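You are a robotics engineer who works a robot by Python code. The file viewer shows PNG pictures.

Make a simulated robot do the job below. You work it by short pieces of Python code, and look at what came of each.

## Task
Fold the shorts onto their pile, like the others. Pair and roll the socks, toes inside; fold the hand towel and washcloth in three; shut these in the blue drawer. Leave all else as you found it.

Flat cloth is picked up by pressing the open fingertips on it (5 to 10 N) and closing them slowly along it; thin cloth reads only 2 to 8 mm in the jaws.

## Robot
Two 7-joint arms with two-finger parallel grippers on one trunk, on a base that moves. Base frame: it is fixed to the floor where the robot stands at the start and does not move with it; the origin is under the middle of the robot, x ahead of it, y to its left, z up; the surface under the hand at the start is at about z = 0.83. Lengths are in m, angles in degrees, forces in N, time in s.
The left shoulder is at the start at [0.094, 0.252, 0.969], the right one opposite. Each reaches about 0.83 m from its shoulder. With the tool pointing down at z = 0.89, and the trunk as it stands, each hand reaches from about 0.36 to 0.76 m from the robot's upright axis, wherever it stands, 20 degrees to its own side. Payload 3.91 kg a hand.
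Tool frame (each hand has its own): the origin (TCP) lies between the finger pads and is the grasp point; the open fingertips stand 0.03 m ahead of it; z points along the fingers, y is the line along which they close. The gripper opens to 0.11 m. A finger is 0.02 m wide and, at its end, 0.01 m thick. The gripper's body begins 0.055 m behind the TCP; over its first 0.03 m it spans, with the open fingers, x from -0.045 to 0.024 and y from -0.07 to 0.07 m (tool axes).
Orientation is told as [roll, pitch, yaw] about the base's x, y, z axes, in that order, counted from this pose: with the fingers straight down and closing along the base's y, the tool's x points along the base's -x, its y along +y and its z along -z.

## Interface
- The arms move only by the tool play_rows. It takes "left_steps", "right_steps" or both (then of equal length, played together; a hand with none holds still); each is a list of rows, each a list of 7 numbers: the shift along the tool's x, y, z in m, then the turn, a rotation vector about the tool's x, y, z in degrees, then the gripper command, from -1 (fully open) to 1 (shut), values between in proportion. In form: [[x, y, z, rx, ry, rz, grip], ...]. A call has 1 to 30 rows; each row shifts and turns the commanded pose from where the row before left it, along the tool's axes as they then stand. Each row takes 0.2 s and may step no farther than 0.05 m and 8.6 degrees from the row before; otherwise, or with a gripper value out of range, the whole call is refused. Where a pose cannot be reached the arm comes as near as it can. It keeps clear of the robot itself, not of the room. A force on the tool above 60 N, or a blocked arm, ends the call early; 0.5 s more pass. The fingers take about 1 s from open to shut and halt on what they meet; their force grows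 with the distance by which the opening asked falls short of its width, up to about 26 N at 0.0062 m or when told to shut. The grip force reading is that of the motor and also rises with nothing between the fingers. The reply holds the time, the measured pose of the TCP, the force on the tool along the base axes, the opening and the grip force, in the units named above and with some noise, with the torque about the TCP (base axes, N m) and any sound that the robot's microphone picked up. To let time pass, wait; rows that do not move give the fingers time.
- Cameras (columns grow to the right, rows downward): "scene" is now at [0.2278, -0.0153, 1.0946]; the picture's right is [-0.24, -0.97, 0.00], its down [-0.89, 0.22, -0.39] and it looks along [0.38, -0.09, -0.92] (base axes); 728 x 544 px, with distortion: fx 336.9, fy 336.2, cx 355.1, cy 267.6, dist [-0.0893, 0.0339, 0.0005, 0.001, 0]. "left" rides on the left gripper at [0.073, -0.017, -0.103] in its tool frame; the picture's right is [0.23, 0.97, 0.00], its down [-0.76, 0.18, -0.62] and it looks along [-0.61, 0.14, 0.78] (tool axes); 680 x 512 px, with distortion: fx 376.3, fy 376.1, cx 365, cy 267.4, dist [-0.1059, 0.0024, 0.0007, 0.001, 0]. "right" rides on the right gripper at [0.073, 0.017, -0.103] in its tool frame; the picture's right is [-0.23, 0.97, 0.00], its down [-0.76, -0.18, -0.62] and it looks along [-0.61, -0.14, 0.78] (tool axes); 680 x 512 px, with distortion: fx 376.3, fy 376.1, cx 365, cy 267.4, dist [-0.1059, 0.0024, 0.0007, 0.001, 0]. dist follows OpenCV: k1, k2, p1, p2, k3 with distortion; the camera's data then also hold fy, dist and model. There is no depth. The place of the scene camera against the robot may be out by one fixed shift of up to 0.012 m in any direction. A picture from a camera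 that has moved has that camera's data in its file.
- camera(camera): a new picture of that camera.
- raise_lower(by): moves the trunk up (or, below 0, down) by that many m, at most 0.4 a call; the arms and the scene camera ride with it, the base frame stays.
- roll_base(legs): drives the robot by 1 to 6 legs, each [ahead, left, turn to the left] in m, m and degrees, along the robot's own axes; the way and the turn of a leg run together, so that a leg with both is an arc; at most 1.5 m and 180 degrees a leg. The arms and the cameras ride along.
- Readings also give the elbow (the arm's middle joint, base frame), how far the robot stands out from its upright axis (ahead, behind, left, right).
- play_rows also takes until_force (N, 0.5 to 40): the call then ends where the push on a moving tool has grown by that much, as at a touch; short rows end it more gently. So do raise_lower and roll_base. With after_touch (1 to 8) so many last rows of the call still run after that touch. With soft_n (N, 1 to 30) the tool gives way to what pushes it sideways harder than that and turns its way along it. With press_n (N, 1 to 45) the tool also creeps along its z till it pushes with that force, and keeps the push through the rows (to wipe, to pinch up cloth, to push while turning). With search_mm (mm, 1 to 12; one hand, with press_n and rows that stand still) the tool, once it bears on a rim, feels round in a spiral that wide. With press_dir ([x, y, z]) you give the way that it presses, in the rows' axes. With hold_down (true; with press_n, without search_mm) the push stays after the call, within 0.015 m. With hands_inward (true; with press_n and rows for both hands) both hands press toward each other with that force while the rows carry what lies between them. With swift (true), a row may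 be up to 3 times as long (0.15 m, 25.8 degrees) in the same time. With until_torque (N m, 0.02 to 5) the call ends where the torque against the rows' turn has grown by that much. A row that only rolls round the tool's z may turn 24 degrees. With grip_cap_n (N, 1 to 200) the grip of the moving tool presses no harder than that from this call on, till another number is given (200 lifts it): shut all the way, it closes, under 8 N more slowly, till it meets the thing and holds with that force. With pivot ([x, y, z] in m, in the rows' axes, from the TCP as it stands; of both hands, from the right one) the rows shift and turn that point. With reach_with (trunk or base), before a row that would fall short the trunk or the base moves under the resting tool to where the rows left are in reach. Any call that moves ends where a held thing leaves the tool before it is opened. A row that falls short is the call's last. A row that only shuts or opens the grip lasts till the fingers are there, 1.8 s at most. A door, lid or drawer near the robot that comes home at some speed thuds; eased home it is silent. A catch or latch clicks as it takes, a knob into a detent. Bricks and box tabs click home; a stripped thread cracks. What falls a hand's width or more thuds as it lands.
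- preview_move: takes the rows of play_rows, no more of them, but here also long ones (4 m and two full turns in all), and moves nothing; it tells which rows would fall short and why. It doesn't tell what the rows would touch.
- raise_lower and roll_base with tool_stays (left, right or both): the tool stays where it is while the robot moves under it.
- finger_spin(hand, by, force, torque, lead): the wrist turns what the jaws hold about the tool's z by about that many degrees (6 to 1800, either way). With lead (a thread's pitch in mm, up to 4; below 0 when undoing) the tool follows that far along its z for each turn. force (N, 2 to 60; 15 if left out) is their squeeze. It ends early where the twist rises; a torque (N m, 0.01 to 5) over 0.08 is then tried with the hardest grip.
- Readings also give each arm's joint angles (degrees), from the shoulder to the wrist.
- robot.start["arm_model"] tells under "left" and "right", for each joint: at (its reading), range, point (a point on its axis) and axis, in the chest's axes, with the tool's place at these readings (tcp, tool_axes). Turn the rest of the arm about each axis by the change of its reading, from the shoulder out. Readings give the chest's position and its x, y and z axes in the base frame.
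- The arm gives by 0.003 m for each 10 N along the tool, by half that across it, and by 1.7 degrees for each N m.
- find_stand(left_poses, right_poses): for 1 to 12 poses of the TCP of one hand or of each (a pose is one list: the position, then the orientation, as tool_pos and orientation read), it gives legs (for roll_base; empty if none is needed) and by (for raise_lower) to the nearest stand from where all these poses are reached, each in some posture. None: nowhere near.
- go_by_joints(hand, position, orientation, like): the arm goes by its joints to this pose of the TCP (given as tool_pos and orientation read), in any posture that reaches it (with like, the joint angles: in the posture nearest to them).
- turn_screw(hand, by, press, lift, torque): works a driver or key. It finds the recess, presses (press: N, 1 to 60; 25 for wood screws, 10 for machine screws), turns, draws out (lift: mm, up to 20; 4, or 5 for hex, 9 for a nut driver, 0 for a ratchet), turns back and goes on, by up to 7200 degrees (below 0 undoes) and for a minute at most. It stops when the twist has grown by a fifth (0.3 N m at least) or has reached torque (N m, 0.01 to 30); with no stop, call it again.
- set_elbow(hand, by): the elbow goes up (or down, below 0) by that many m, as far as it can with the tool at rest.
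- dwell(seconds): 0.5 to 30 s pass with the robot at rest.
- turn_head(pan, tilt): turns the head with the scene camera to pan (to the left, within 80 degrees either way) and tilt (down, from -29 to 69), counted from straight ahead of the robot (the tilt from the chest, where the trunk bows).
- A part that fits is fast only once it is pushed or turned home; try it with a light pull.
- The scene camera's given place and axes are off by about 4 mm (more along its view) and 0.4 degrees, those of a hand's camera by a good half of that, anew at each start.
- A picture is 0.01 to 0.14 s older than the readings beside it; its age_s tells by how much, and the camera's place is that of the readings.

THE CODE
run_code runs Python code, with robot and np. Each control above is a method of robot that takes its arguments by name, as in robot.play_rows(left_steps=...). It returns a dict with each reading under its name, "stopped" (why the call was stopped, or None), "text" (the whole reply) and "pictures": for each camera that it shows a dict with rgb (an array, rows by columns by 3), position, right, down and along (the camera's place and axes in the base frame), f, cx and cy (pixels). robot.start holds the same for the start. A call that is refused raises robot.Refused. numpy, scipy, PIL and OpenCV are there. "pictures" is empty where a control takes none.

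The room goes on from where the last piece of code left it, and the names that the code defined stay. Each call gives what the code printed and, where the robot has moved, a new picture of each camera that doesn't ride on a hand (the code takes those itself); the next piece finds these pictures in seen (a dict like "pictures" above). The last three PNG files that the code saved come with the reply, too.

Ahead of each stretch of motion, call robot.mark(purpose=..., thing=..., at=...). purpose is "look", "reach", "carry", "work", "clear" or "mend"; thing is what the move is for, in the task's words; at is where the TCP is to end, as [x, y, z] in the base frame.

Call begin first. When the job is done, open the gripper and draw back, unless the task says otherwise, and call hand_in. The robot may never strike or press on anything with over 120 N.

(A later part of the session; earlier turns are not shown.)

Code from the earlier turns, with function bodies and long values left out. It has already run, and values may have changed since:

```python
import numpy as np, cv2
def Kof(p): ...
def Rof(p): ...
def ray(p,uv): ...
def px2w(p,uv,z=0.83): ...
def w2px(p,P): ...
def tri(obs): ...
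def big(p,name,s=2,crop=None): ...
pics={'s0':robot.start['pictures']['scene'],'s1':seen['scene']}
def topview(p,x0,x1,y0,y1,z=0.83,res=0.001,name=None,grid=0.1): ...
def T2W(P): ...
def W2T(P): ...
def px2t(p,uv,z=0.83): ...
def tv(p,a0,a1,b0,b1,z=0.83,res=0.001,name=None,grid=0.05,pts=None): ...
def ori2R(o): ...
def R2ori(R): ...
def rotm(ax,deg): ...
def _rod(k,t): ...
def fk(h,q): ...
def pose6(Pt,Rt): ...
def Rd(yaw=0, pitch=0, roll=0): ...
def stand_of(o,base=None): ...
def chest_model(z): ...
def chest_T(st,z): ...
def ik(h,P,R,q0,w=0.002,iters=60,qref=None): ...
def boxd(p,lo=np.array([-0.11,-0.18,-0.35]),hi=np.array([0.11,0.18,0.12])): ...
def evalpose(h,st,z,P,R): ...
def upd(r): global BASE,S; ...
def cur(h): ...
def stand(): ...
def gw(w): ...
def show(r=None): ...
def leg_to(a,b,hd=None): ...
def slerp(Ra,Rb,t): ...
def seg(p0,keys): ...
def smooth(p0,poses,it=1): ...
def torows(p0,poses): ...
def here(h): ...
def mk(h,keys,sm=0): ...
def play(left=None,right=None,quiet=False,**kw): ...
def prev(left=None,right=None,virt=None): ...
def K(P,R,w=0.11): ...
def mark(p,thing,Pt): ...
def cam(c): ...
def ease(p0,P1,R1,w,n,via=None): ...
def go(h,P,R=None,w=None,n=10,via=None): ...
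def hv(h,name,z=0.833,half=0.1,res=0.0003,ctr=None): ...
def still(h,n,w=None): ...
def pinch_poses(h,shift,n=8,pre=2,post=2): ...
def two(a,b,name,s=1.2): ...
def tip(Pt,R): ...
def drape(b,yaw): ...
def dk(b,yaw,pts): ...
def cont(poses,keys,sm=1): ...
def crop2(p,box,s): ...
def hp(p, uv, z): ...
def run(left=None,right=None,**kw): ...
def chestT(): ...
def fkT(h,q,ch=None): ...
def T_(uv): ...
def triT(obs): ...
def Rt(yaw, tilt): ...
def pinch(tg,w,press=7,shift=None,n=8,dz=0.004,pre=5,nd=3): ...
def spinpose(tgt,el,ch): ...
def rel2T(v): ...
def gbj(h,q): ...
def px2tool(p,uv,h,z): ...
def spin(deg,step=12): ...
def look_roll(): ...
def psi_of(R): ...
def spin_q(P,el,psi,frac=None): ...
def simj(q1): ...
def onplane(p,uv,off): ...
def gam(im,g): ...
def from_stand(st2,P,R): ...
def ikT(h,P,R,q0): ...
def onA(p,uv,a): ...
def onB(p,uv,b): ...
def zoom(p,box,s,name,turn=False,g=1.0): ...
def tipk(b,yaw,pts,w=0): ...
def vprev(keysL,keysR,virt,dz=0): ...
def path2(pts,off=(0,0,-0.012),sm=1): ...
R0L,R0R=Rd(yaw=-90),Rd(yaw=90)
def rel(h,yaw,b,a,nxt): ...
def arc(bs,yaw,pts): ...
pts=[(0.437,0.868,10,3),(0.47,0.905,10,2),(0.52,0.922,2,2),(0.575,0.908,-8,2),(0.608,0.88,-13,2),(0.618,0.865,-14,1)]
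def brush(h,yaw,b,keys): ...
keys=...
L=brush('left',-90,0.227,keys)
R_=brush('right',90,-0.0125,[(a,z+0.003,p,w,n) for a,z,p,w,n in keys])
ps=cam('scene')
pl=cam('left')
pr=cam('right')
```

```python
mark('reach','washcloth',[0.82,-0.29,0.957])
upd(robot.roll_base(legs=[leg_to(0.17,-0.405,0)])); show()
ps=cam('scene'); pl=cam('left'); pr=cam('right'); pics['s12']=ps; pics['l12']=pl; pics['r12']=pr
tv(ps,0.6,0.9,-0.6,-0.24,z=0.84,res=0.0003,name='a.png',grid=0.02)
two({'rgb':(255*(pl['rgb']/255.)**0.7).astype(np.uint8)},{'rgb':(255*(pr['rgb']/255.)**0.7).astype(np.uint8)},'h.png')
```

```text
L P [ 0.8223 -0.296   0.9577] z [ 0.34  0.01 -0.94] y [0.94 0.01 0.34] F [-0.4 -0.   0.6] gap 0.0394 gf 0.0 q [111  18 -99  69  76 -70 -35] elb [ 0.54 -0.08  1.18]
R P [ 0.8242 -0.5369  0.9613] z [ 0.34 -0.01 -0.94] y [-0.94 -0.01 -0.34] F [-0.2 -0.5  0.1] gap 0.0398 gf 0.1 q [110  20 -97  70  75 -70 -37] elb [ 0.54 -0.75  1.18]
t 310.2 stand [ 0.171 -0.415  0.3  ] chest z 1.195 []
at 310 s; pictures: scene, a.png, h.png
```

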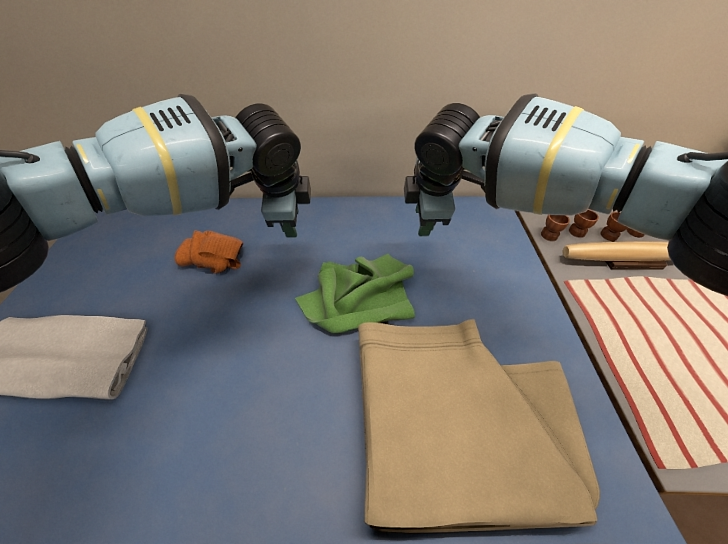

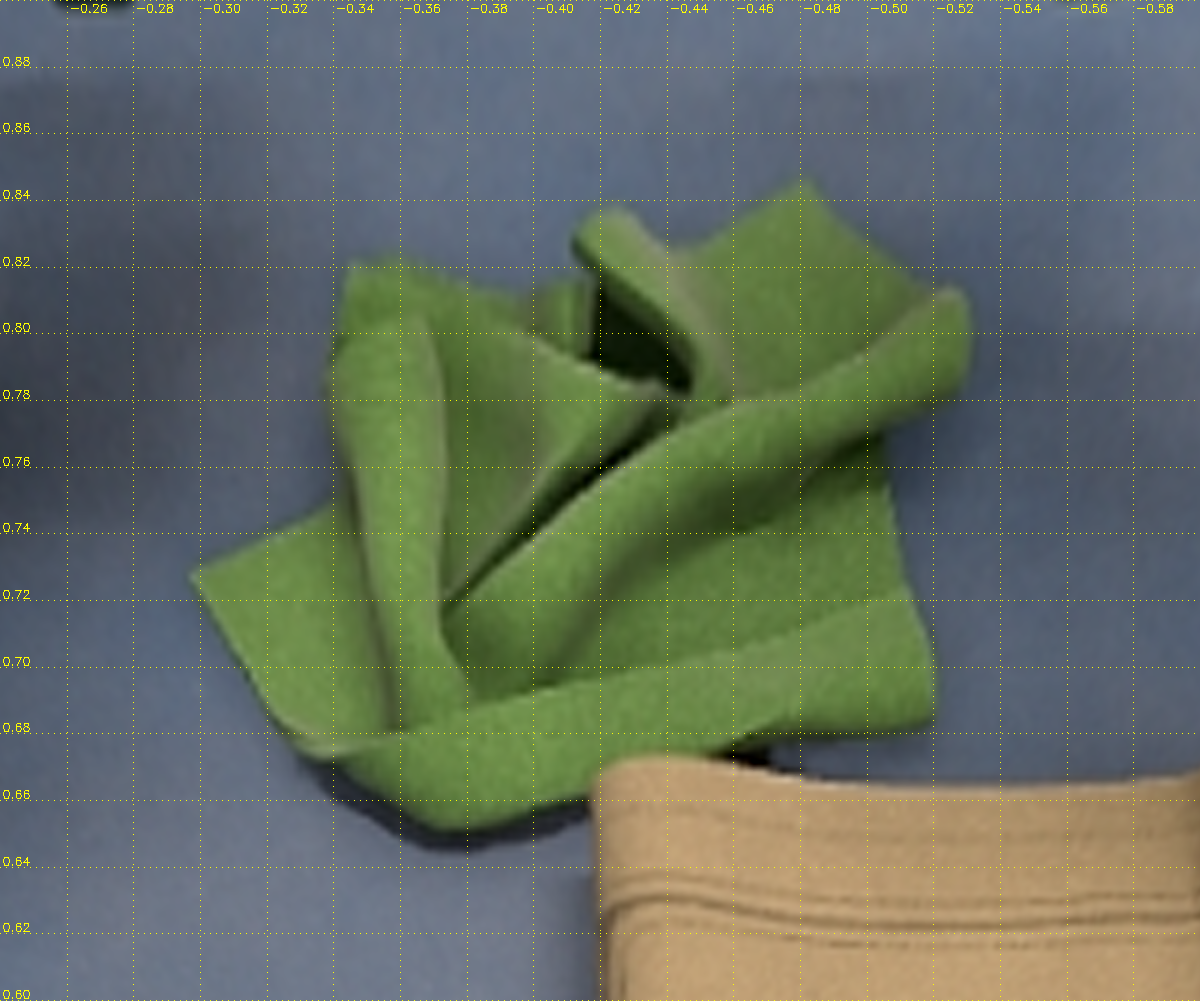

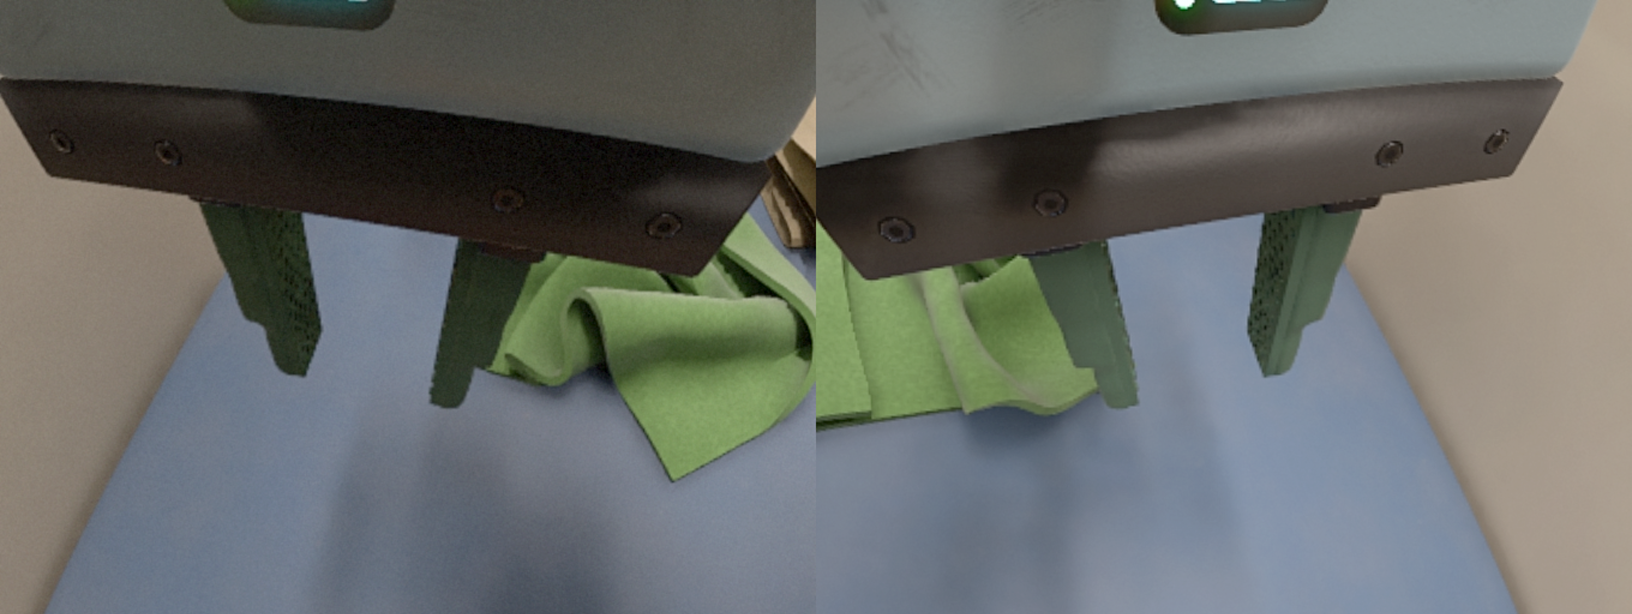

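```python
RC1=Rd(yaw=-150)
C1=np.array([0.728,-0.297]); u=np.array([0.47,-0.88]); v=np.array([-0.85,-0.52])
c=C1+u*0.0225+v*0.018; print(c)
PL=tip([c[0],c[1],0.875],RC1); PR=tip([0.725,-0.52,0.905],R0R)
mark('reach','washcloth',PL)
run(go('left',PL,RC1,0.031,10),go('right',PR,R0R,0.04,10))
hv('left','b.png',z=0.834,half=0.07,res=0.00025); pr=hv('right','c.png',z=0.838,half=0.08,res=0.00028);
```

```text
[ 0.7233 -0.3262]
L P [ 0.7232 -0.3276  0.9043] z [-0.  0. -1.] y [ 0.5  -0.87 -0.  ] F [0.  0.  0.2] gap 0.0306 gf 0.0 q [ 107   18 -100   76   88  -78  -92] elb [ 0.54 -0.09  1.16]
R P [ 0.7247 -0.5211  0.935 ] z [-0. -0. -1.] y [-1. -0.  0.] F [-0.1 -0.4  0.4] gap 0.0398 gf 0.2 q [108  22 -96  79  88 -83 -33] elb [ 0.53 -0.76  1.17]
t 312.7 stand [ 0.171 -0.415  0.3  ] chest z 1.1958 ["left joints allow a turn about the tool's z of: [80.0, -260.0]", "right joints allow a turn about the tool's z of: [200.0, -140.0]"]
at 313 s; pictures: scene, b.png, c.png
```

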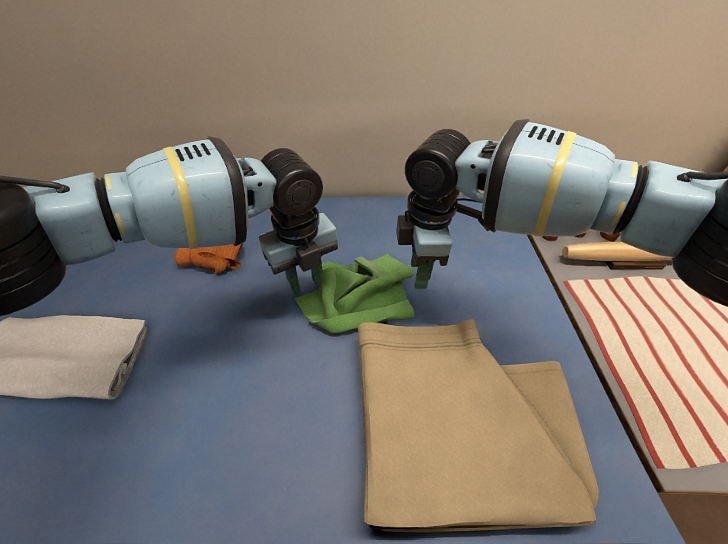

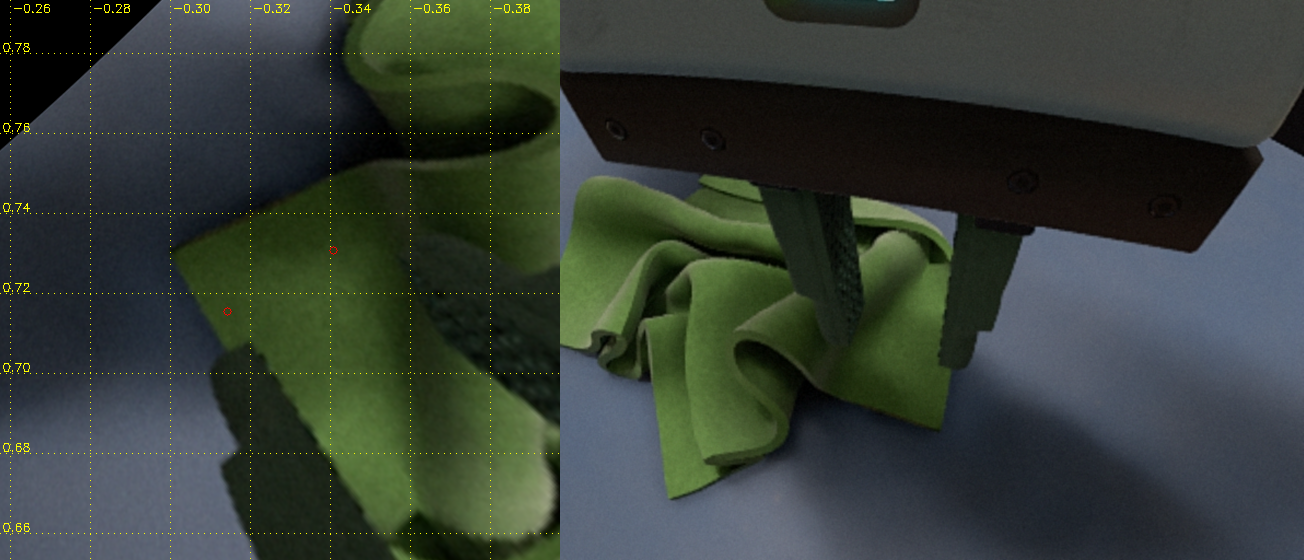

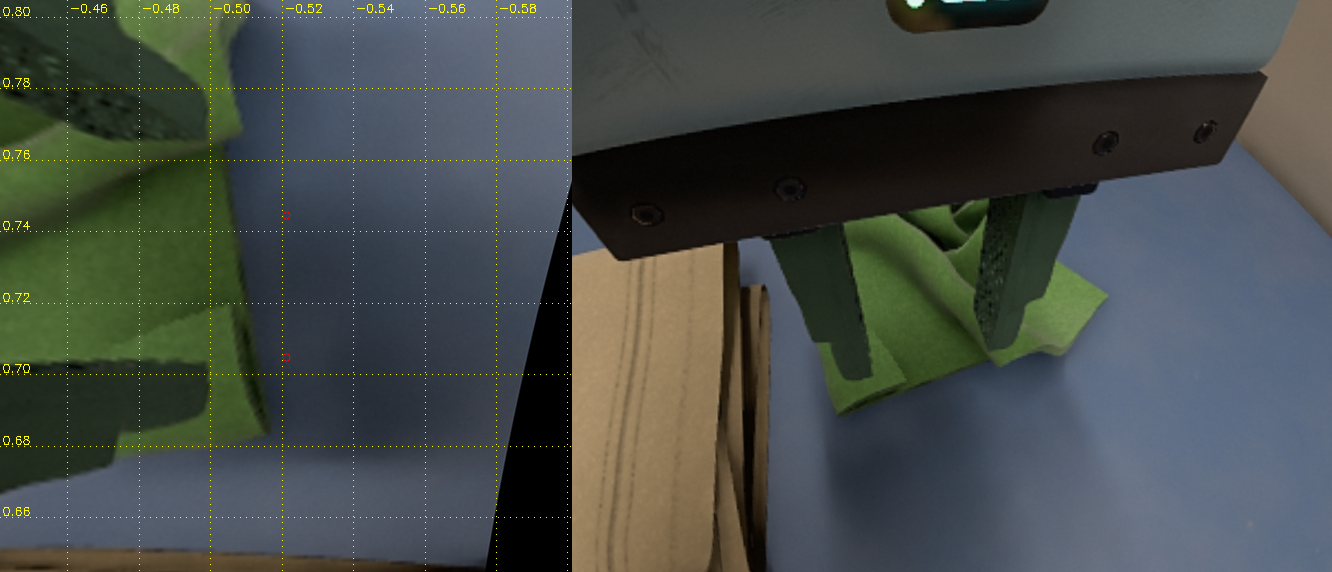

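```python
pl=cam('left'); pics['l13']=pl; pics['r13']=pr
zoom(pl,(0,140,400,480),3,'a.png',turn=True,g=0.6)
zoom(pr,(180,160,480,380),4,'b.png',turn=True,g=0.7)
tv(pl,0.66,0.88,-0.52,-0.28,z=0.834,res=0.00025,name='c.png',grid=0.02);
```

```text
at 313 s; pictures: a.png, b.png, c.png
```

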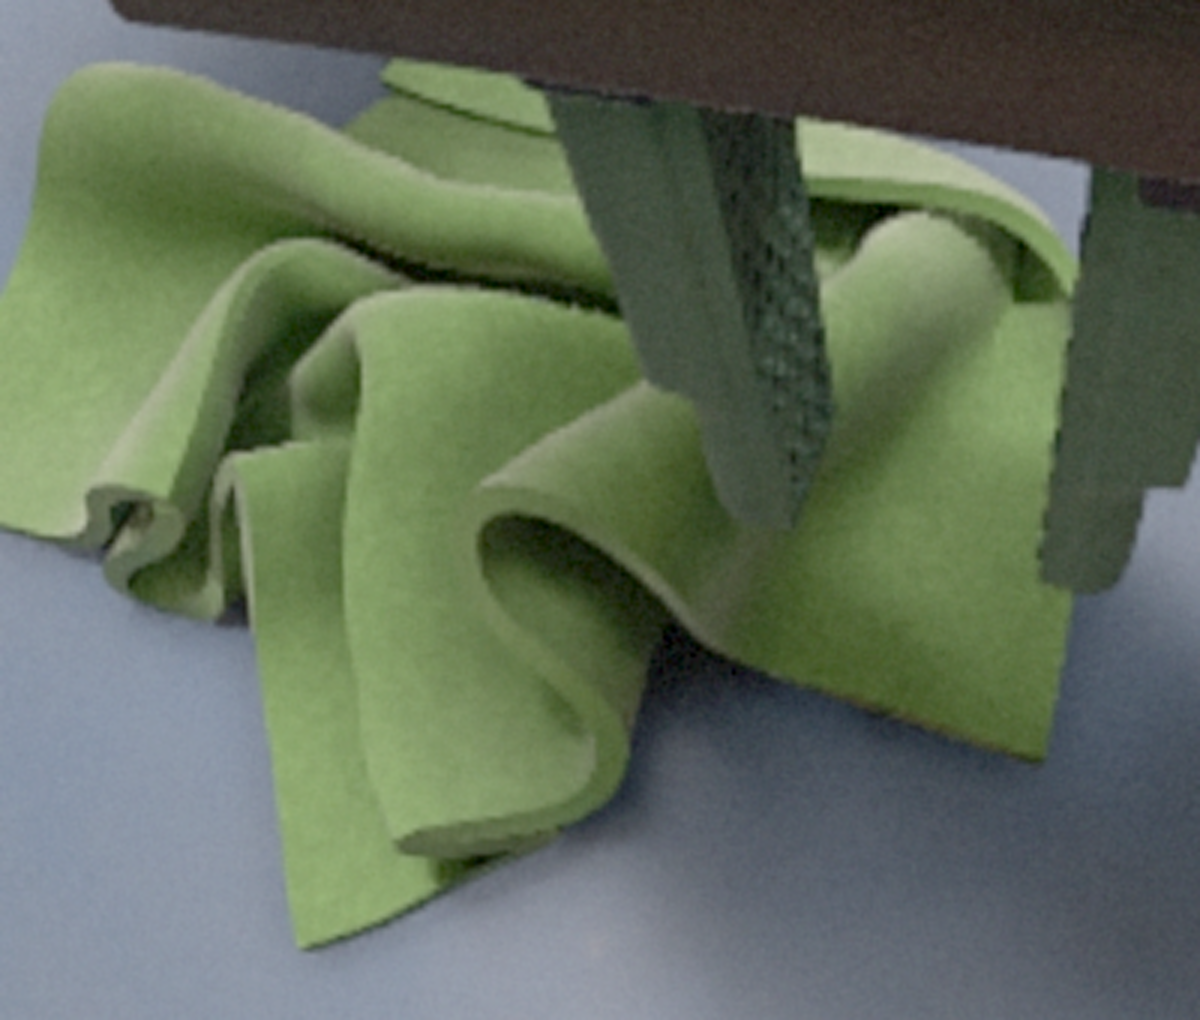

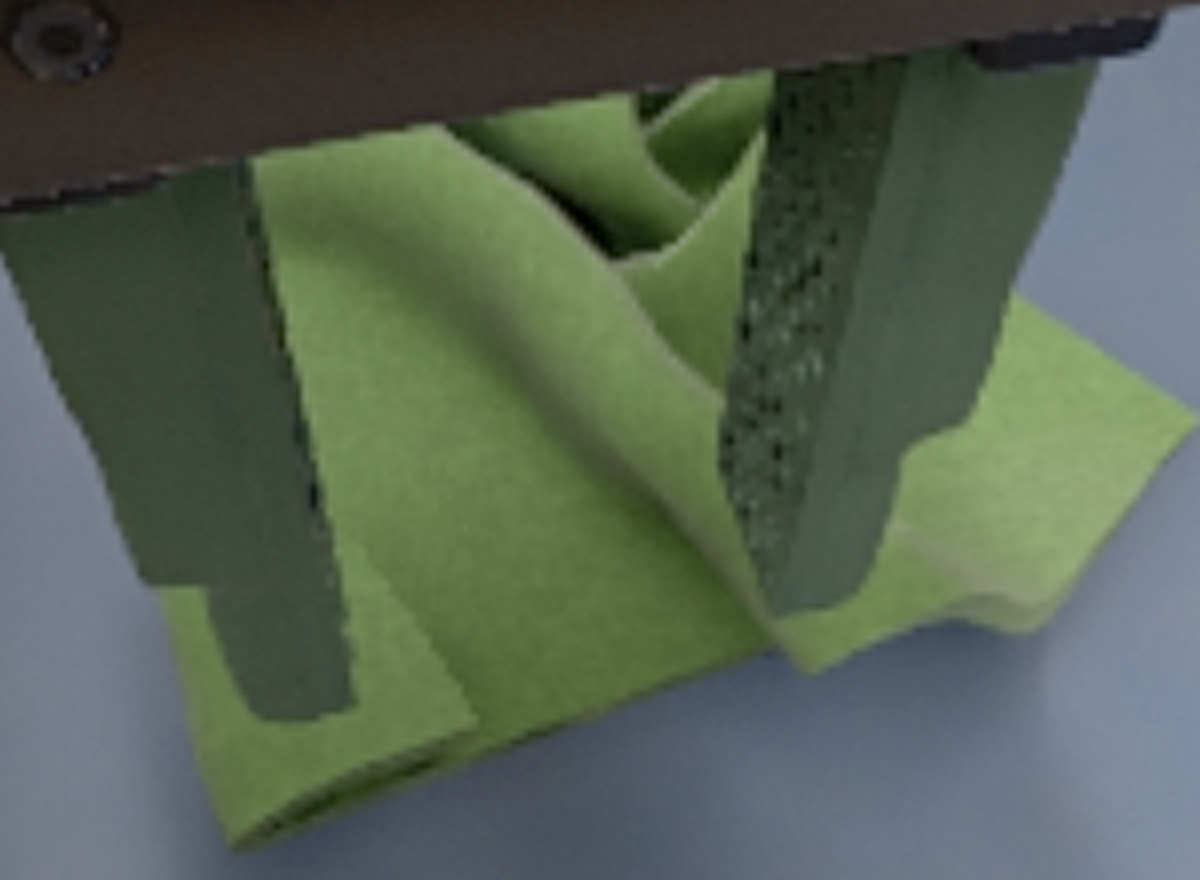

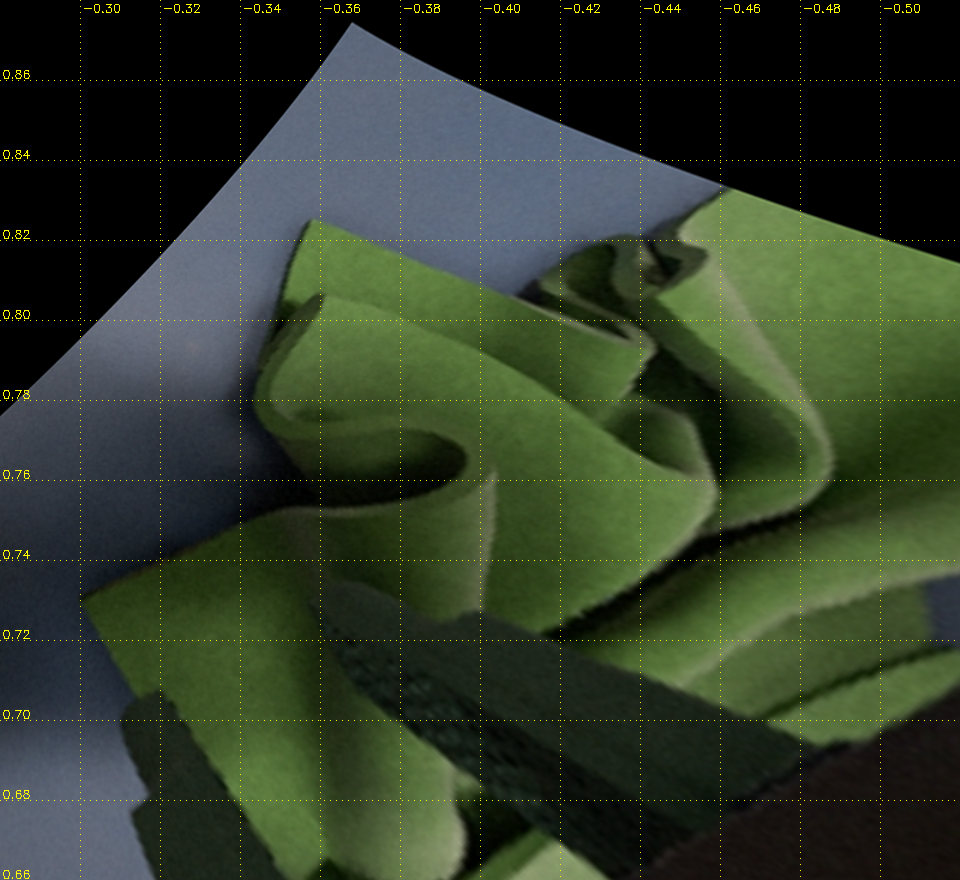

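```python
c=np.array([0.7232,-0.3276])+u*0.002
mark('reach','washcloth',[c[0],c[1],0.862])
r=pinch({'left':([c[0],c[1],0.834],RC1)},0.031,press=7,n=7,dz=0.002,pre=4,nd=4)
pl=cam('left'); zoom(pl,(0,140,480,480),2.5,'a.png',turn=True,g=0.6)
```

```text
L P [ 0.7247 -0.3288  0.8609] z [ 0.01 -0.01 -1.  ] y [ 0.5  -0.87  0.01] F [-0.9 -0.3  6.7] gap 0.0044 gf 25.8 q [ 102   16 -100   72   85  -75  -93] elb [ 0.54 -0.09  1.13]
R P [ 0.7245 -0.5211  0.9353] z [-0. -0. -1.] y [-1. -0.  0.] F [-0.1 -0.3  0.1] gap 0.0398 gf 0.1 q [108  22 -96  79  88 -83 -33] elb [ 0.54 -0.76  1.17]
t 317.9 stand [ 0.171 -0.415  0.3  ] chest z 1.1958 ["left joints allow a turn about the tool's z of: [80.0, -260.0]"]
at 318 s; pictures: scene, a.png
```

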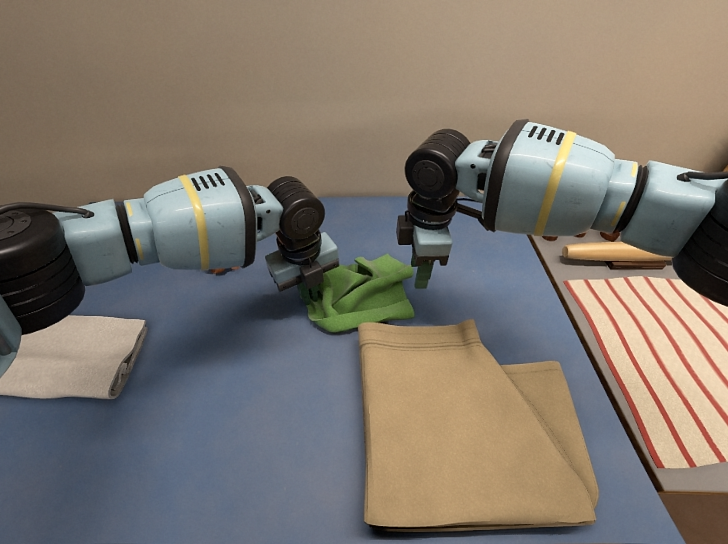

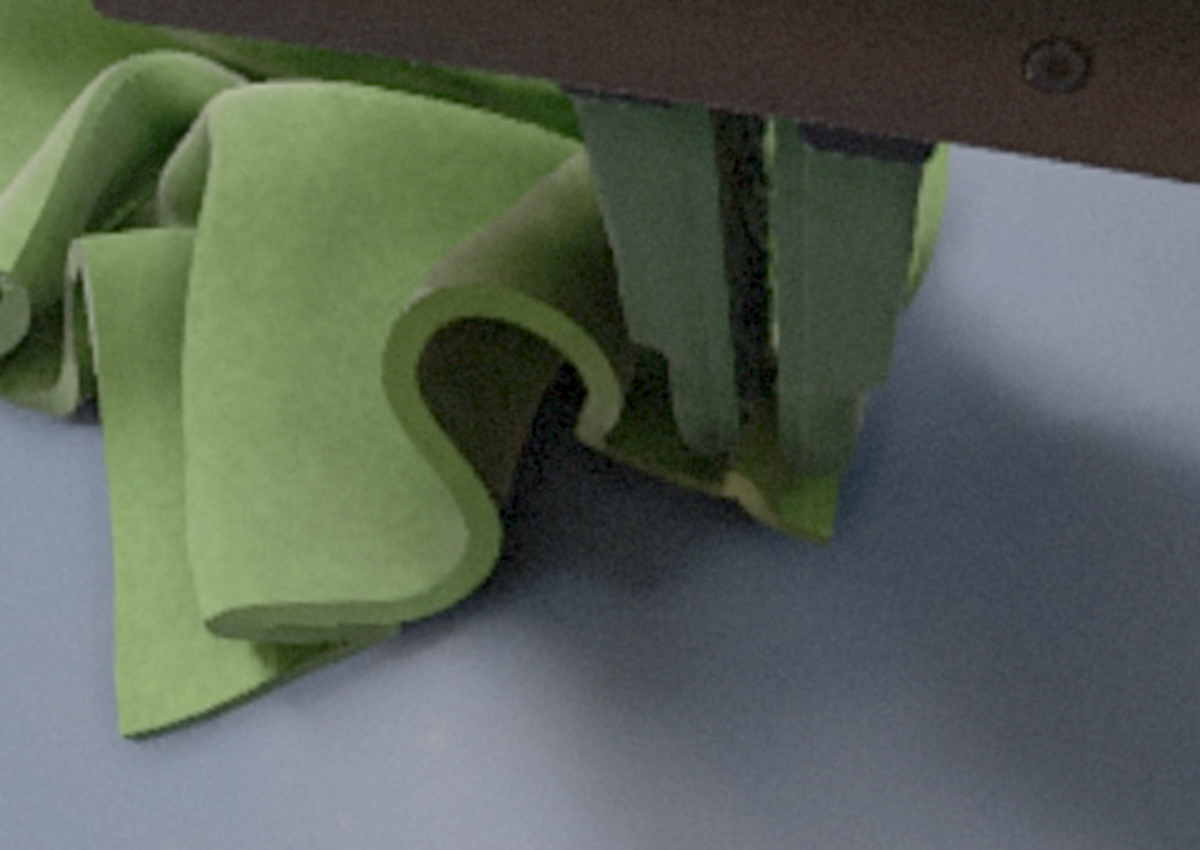

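```python
RL=Rd(yaw=-80,pitch=10)
PL=tip([0.66,-0.295,0.955],RL)
mark('carry','washcloth',PL)
run(go('left',PL,RL,None,12,via=[[0.71,-0.315,0.93]]),None)
ps=cam('scene'); zoom(ps,(270,220,450,360),6,'a.png',g=0.8)
pr=cam('right'); zoom(pr,(160,140,500,400),3.5,'b.png',turn=True,g=0.7)
pl=cam('left'); zoom(pl,(0,140,600,512),2,'c.png',turn=True,g=0.6)
```

```text
L P [ 0.6543 -0.2947  0.9815] z [ 0.17  0.01 -0.99] y [0.97 0.17 0.17] F [-0.2 -0.1  0.2] gap 0.0041 gf 26.2 q [113  32 -95 107  80 -83  -4] elb [ 0.51 -0.01  1.19]
R P [ 0.725  -0.5211  0.9353] z [-0. -0. -1.] y [-1. -0.  0.] F [-0.  -0.5  0.5] gap 0.0398 gf 0.1 q [108  22 -96  79  88 -83 -33] elb [ 0.54 -0.76  1.17]
t 320.7 stand [ 0.171 -0.415  0.3  ] chest z 1.196 ["left joints allow a turn about the tool's z of: [160.0, -180.0]"]
at 321 s; pictures: scene, a.png, b.png, c.png
```

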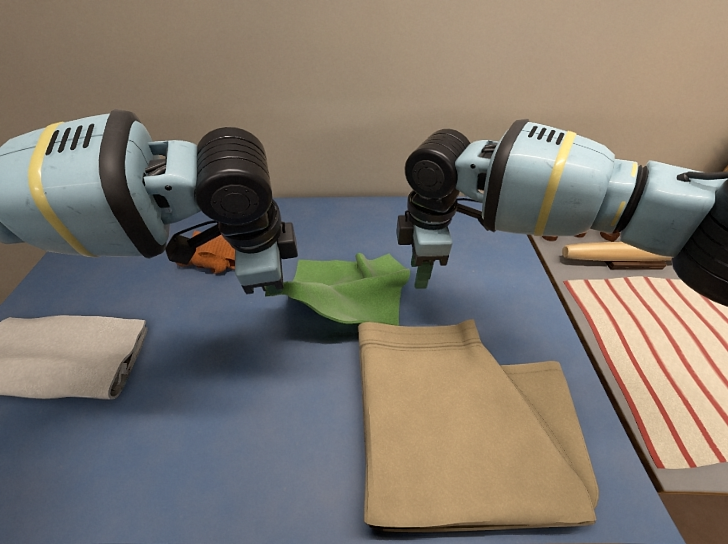

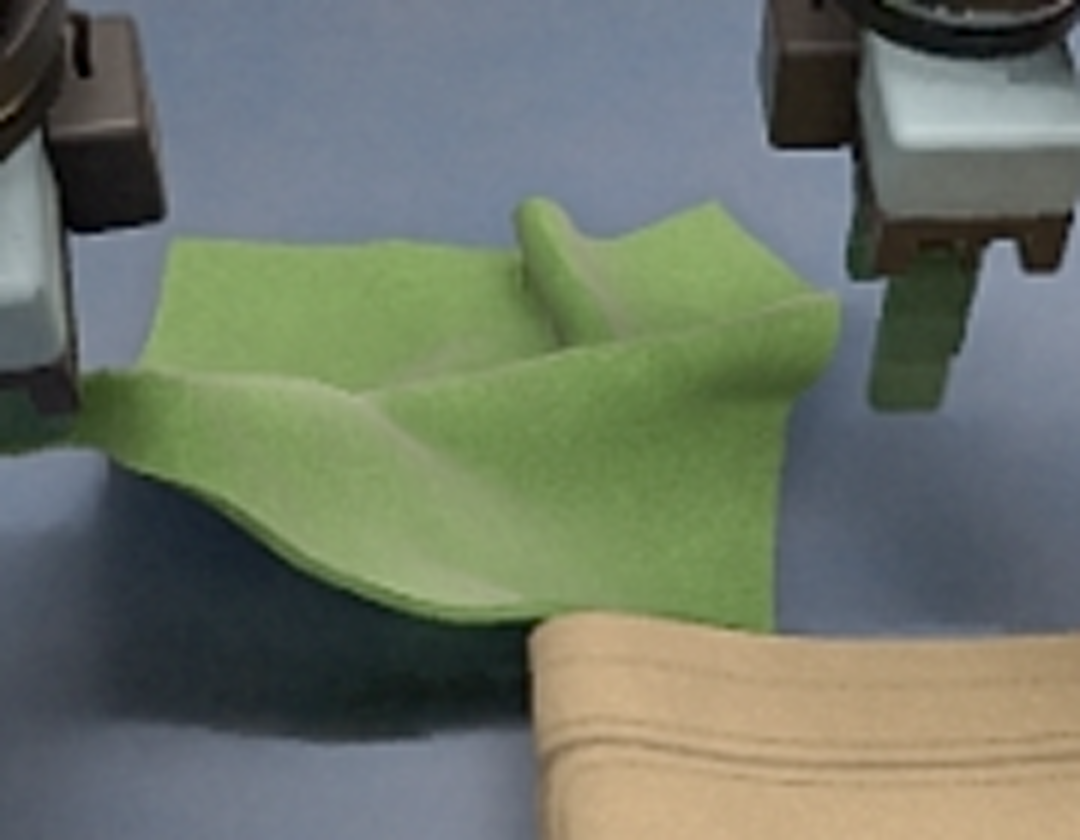

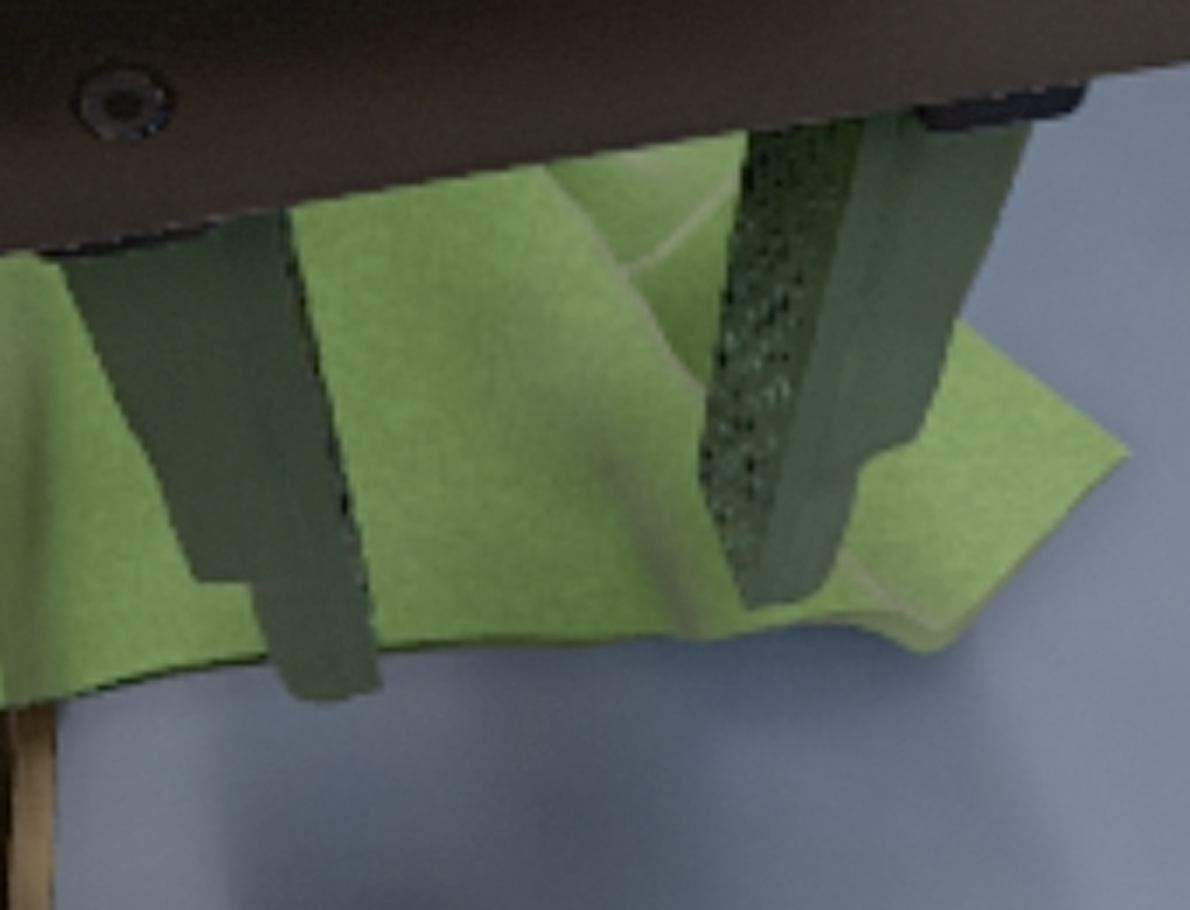

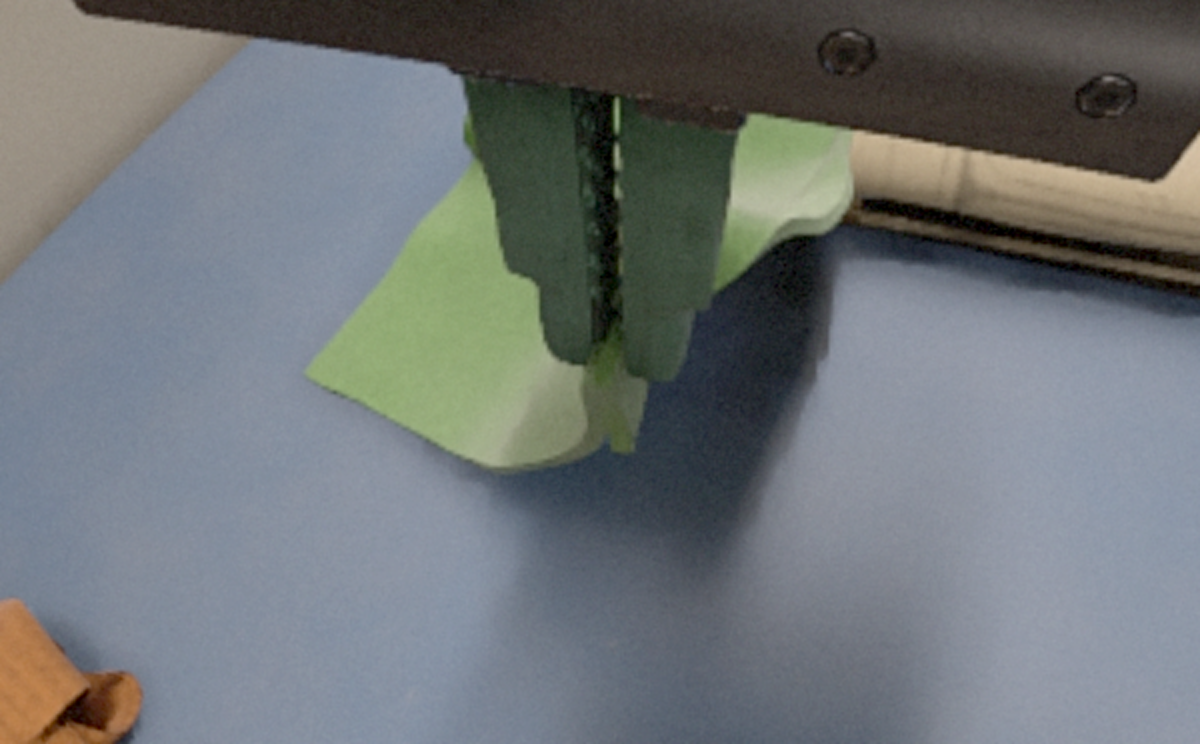

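```python
zoom(pr,(0,140,500,440),2.6,'b.png',turn=True,g=0.7)
tv(pr,0.58,0.88,-0.58,-0.30,z=0.834,res=0.0003,name='c.png',grid=0.02);
tv(ps,0.58,0.88,-0.58,-0.24,z=0.834,res=0.0003,name='a.png',grid=0.02);
```

```text
at 321 s; pictures: b.png, c.png, a.png
```

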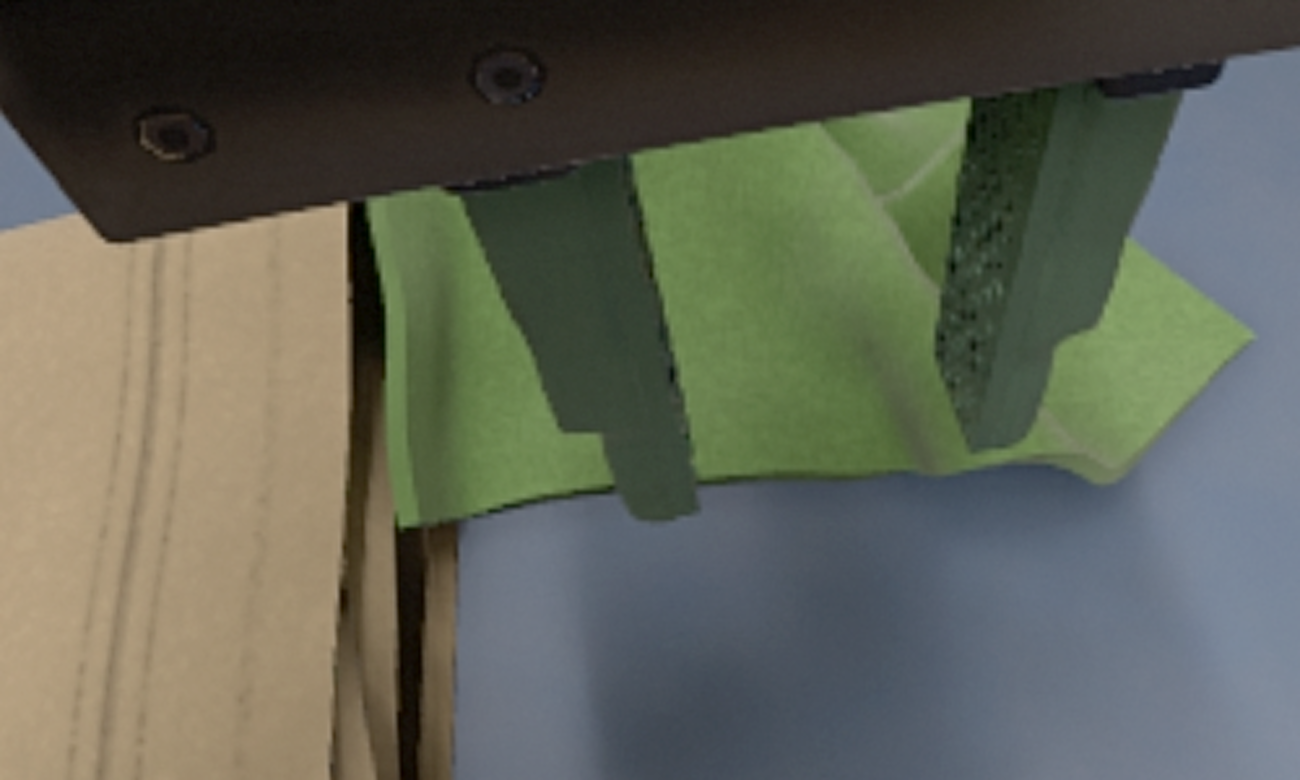

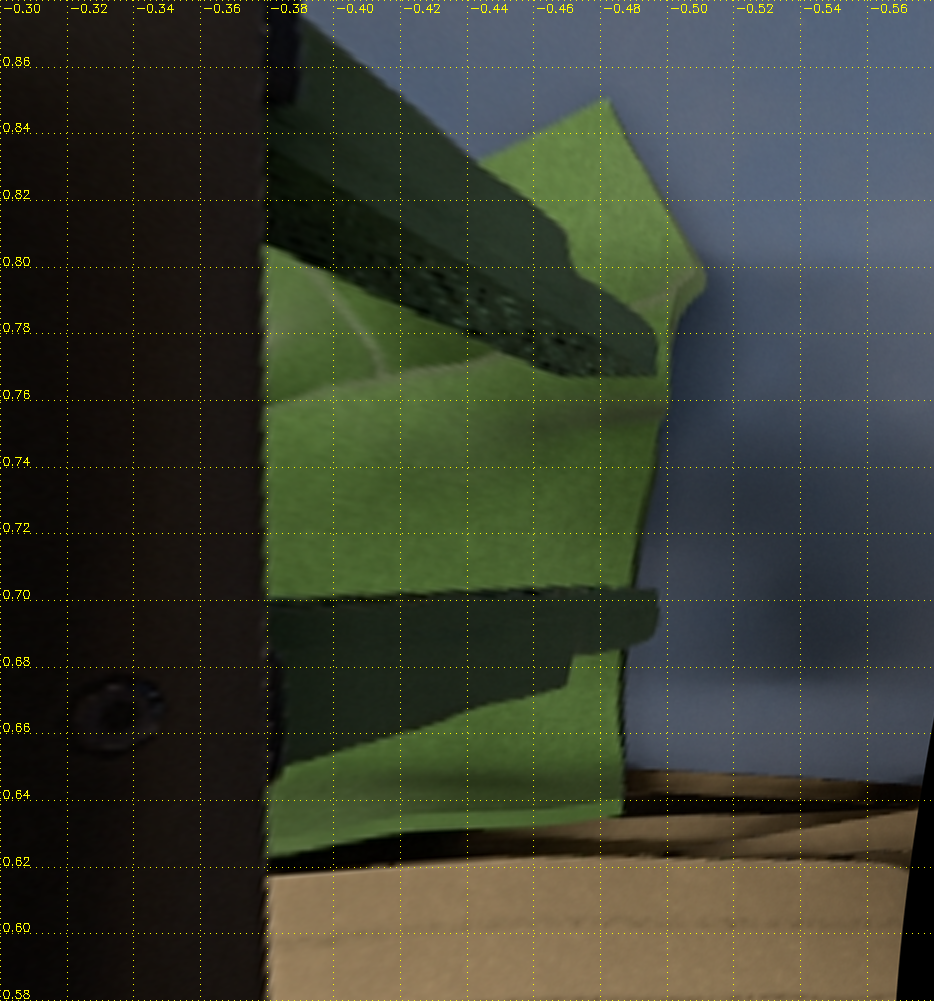

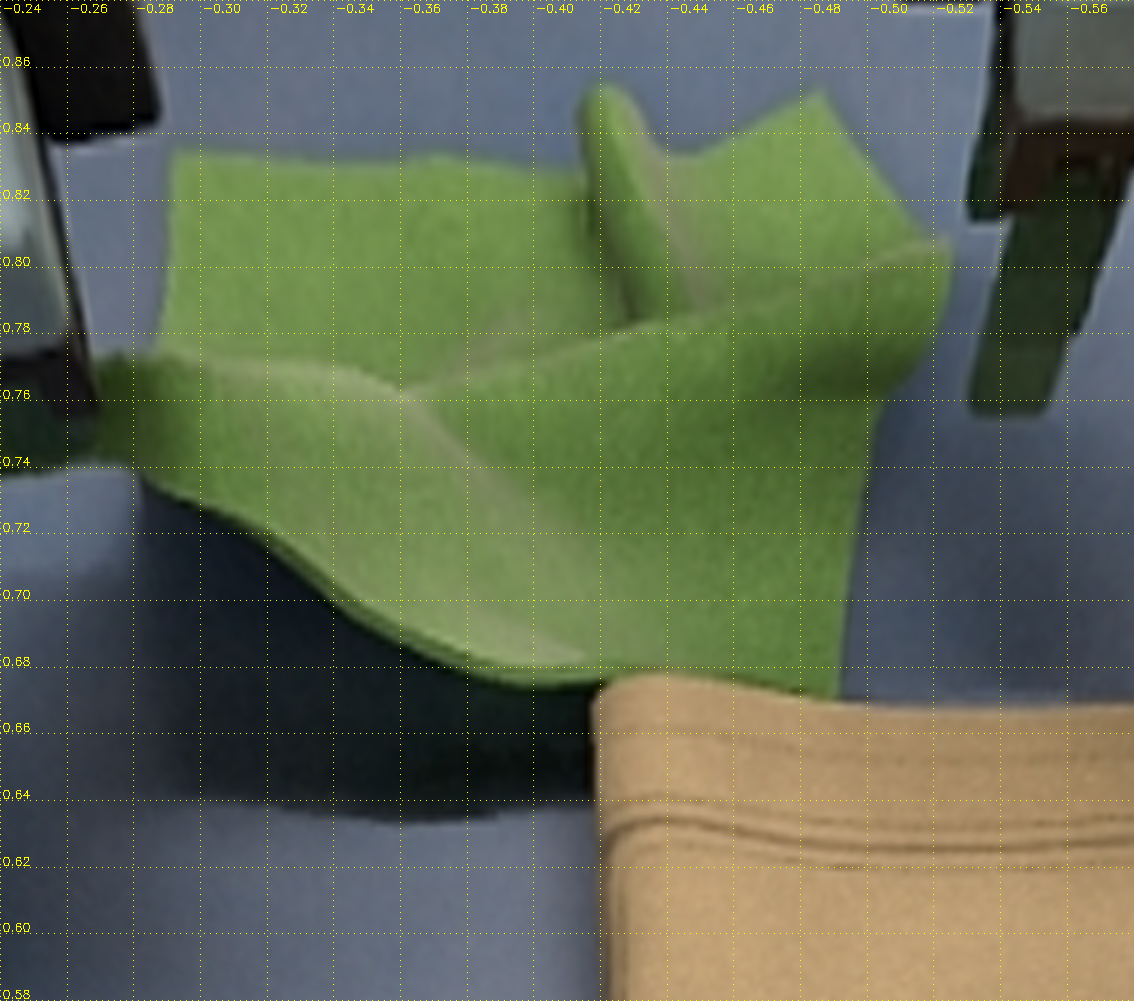

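```python
RL=Rd(yaw=-98,pitch=5)
PL=tip([0.725,-0.15,0.885],RL); PR=tip([0.70,-0.385,0.90],R0R)
mark('carry','washcloth',PL)
run(go('left',PL,RL,None,12,via=[[0.73,-0.26,0.975]]),go('right',PR,R0R,0.033,12,via=[[0.73,-0.47,0.96]]))
ps=cam('scene'); tv(ps,0.58,0.92,-0.52,-0.10,z=0.834,res=0.0004,name='a.png',grid=0.02);
pr=hv('right','c.png',z=0.834,half=0.08,res=0.00028);
```

```text
L P [ 0.7233 -0.151   0.9143] z [ 0.08  0.   -1.  ] y [ 0.99 -0.14  0.08] F [-0.3 -0.2  0.2] gap 0.0041 gf 26.2 q [106  43 -97  89  83 -76 -51] elb [0.48 0.05 1.16]
R P [ 0.7005 -0.3852  0.9299] z [ 0. -0. -1.] y [-1. -0. -0.] F [-0.2 -0.8  0.2] gap 0.034 gf 0.0 q [106   3 -95  68  87 -83 -24] elb [ 0.55 -0.65  1.16]
t 323.8 stand [ 0.171 -0.415  0.3  ] chest z 1.1963 ["left joints allow a turn about the tool's z of: [120.0, -220.0]", "right joints allow a turn about the tool's z of: [200.0, -140.0]"]
at 324 s; pictures: scene, a.png, c.png
```

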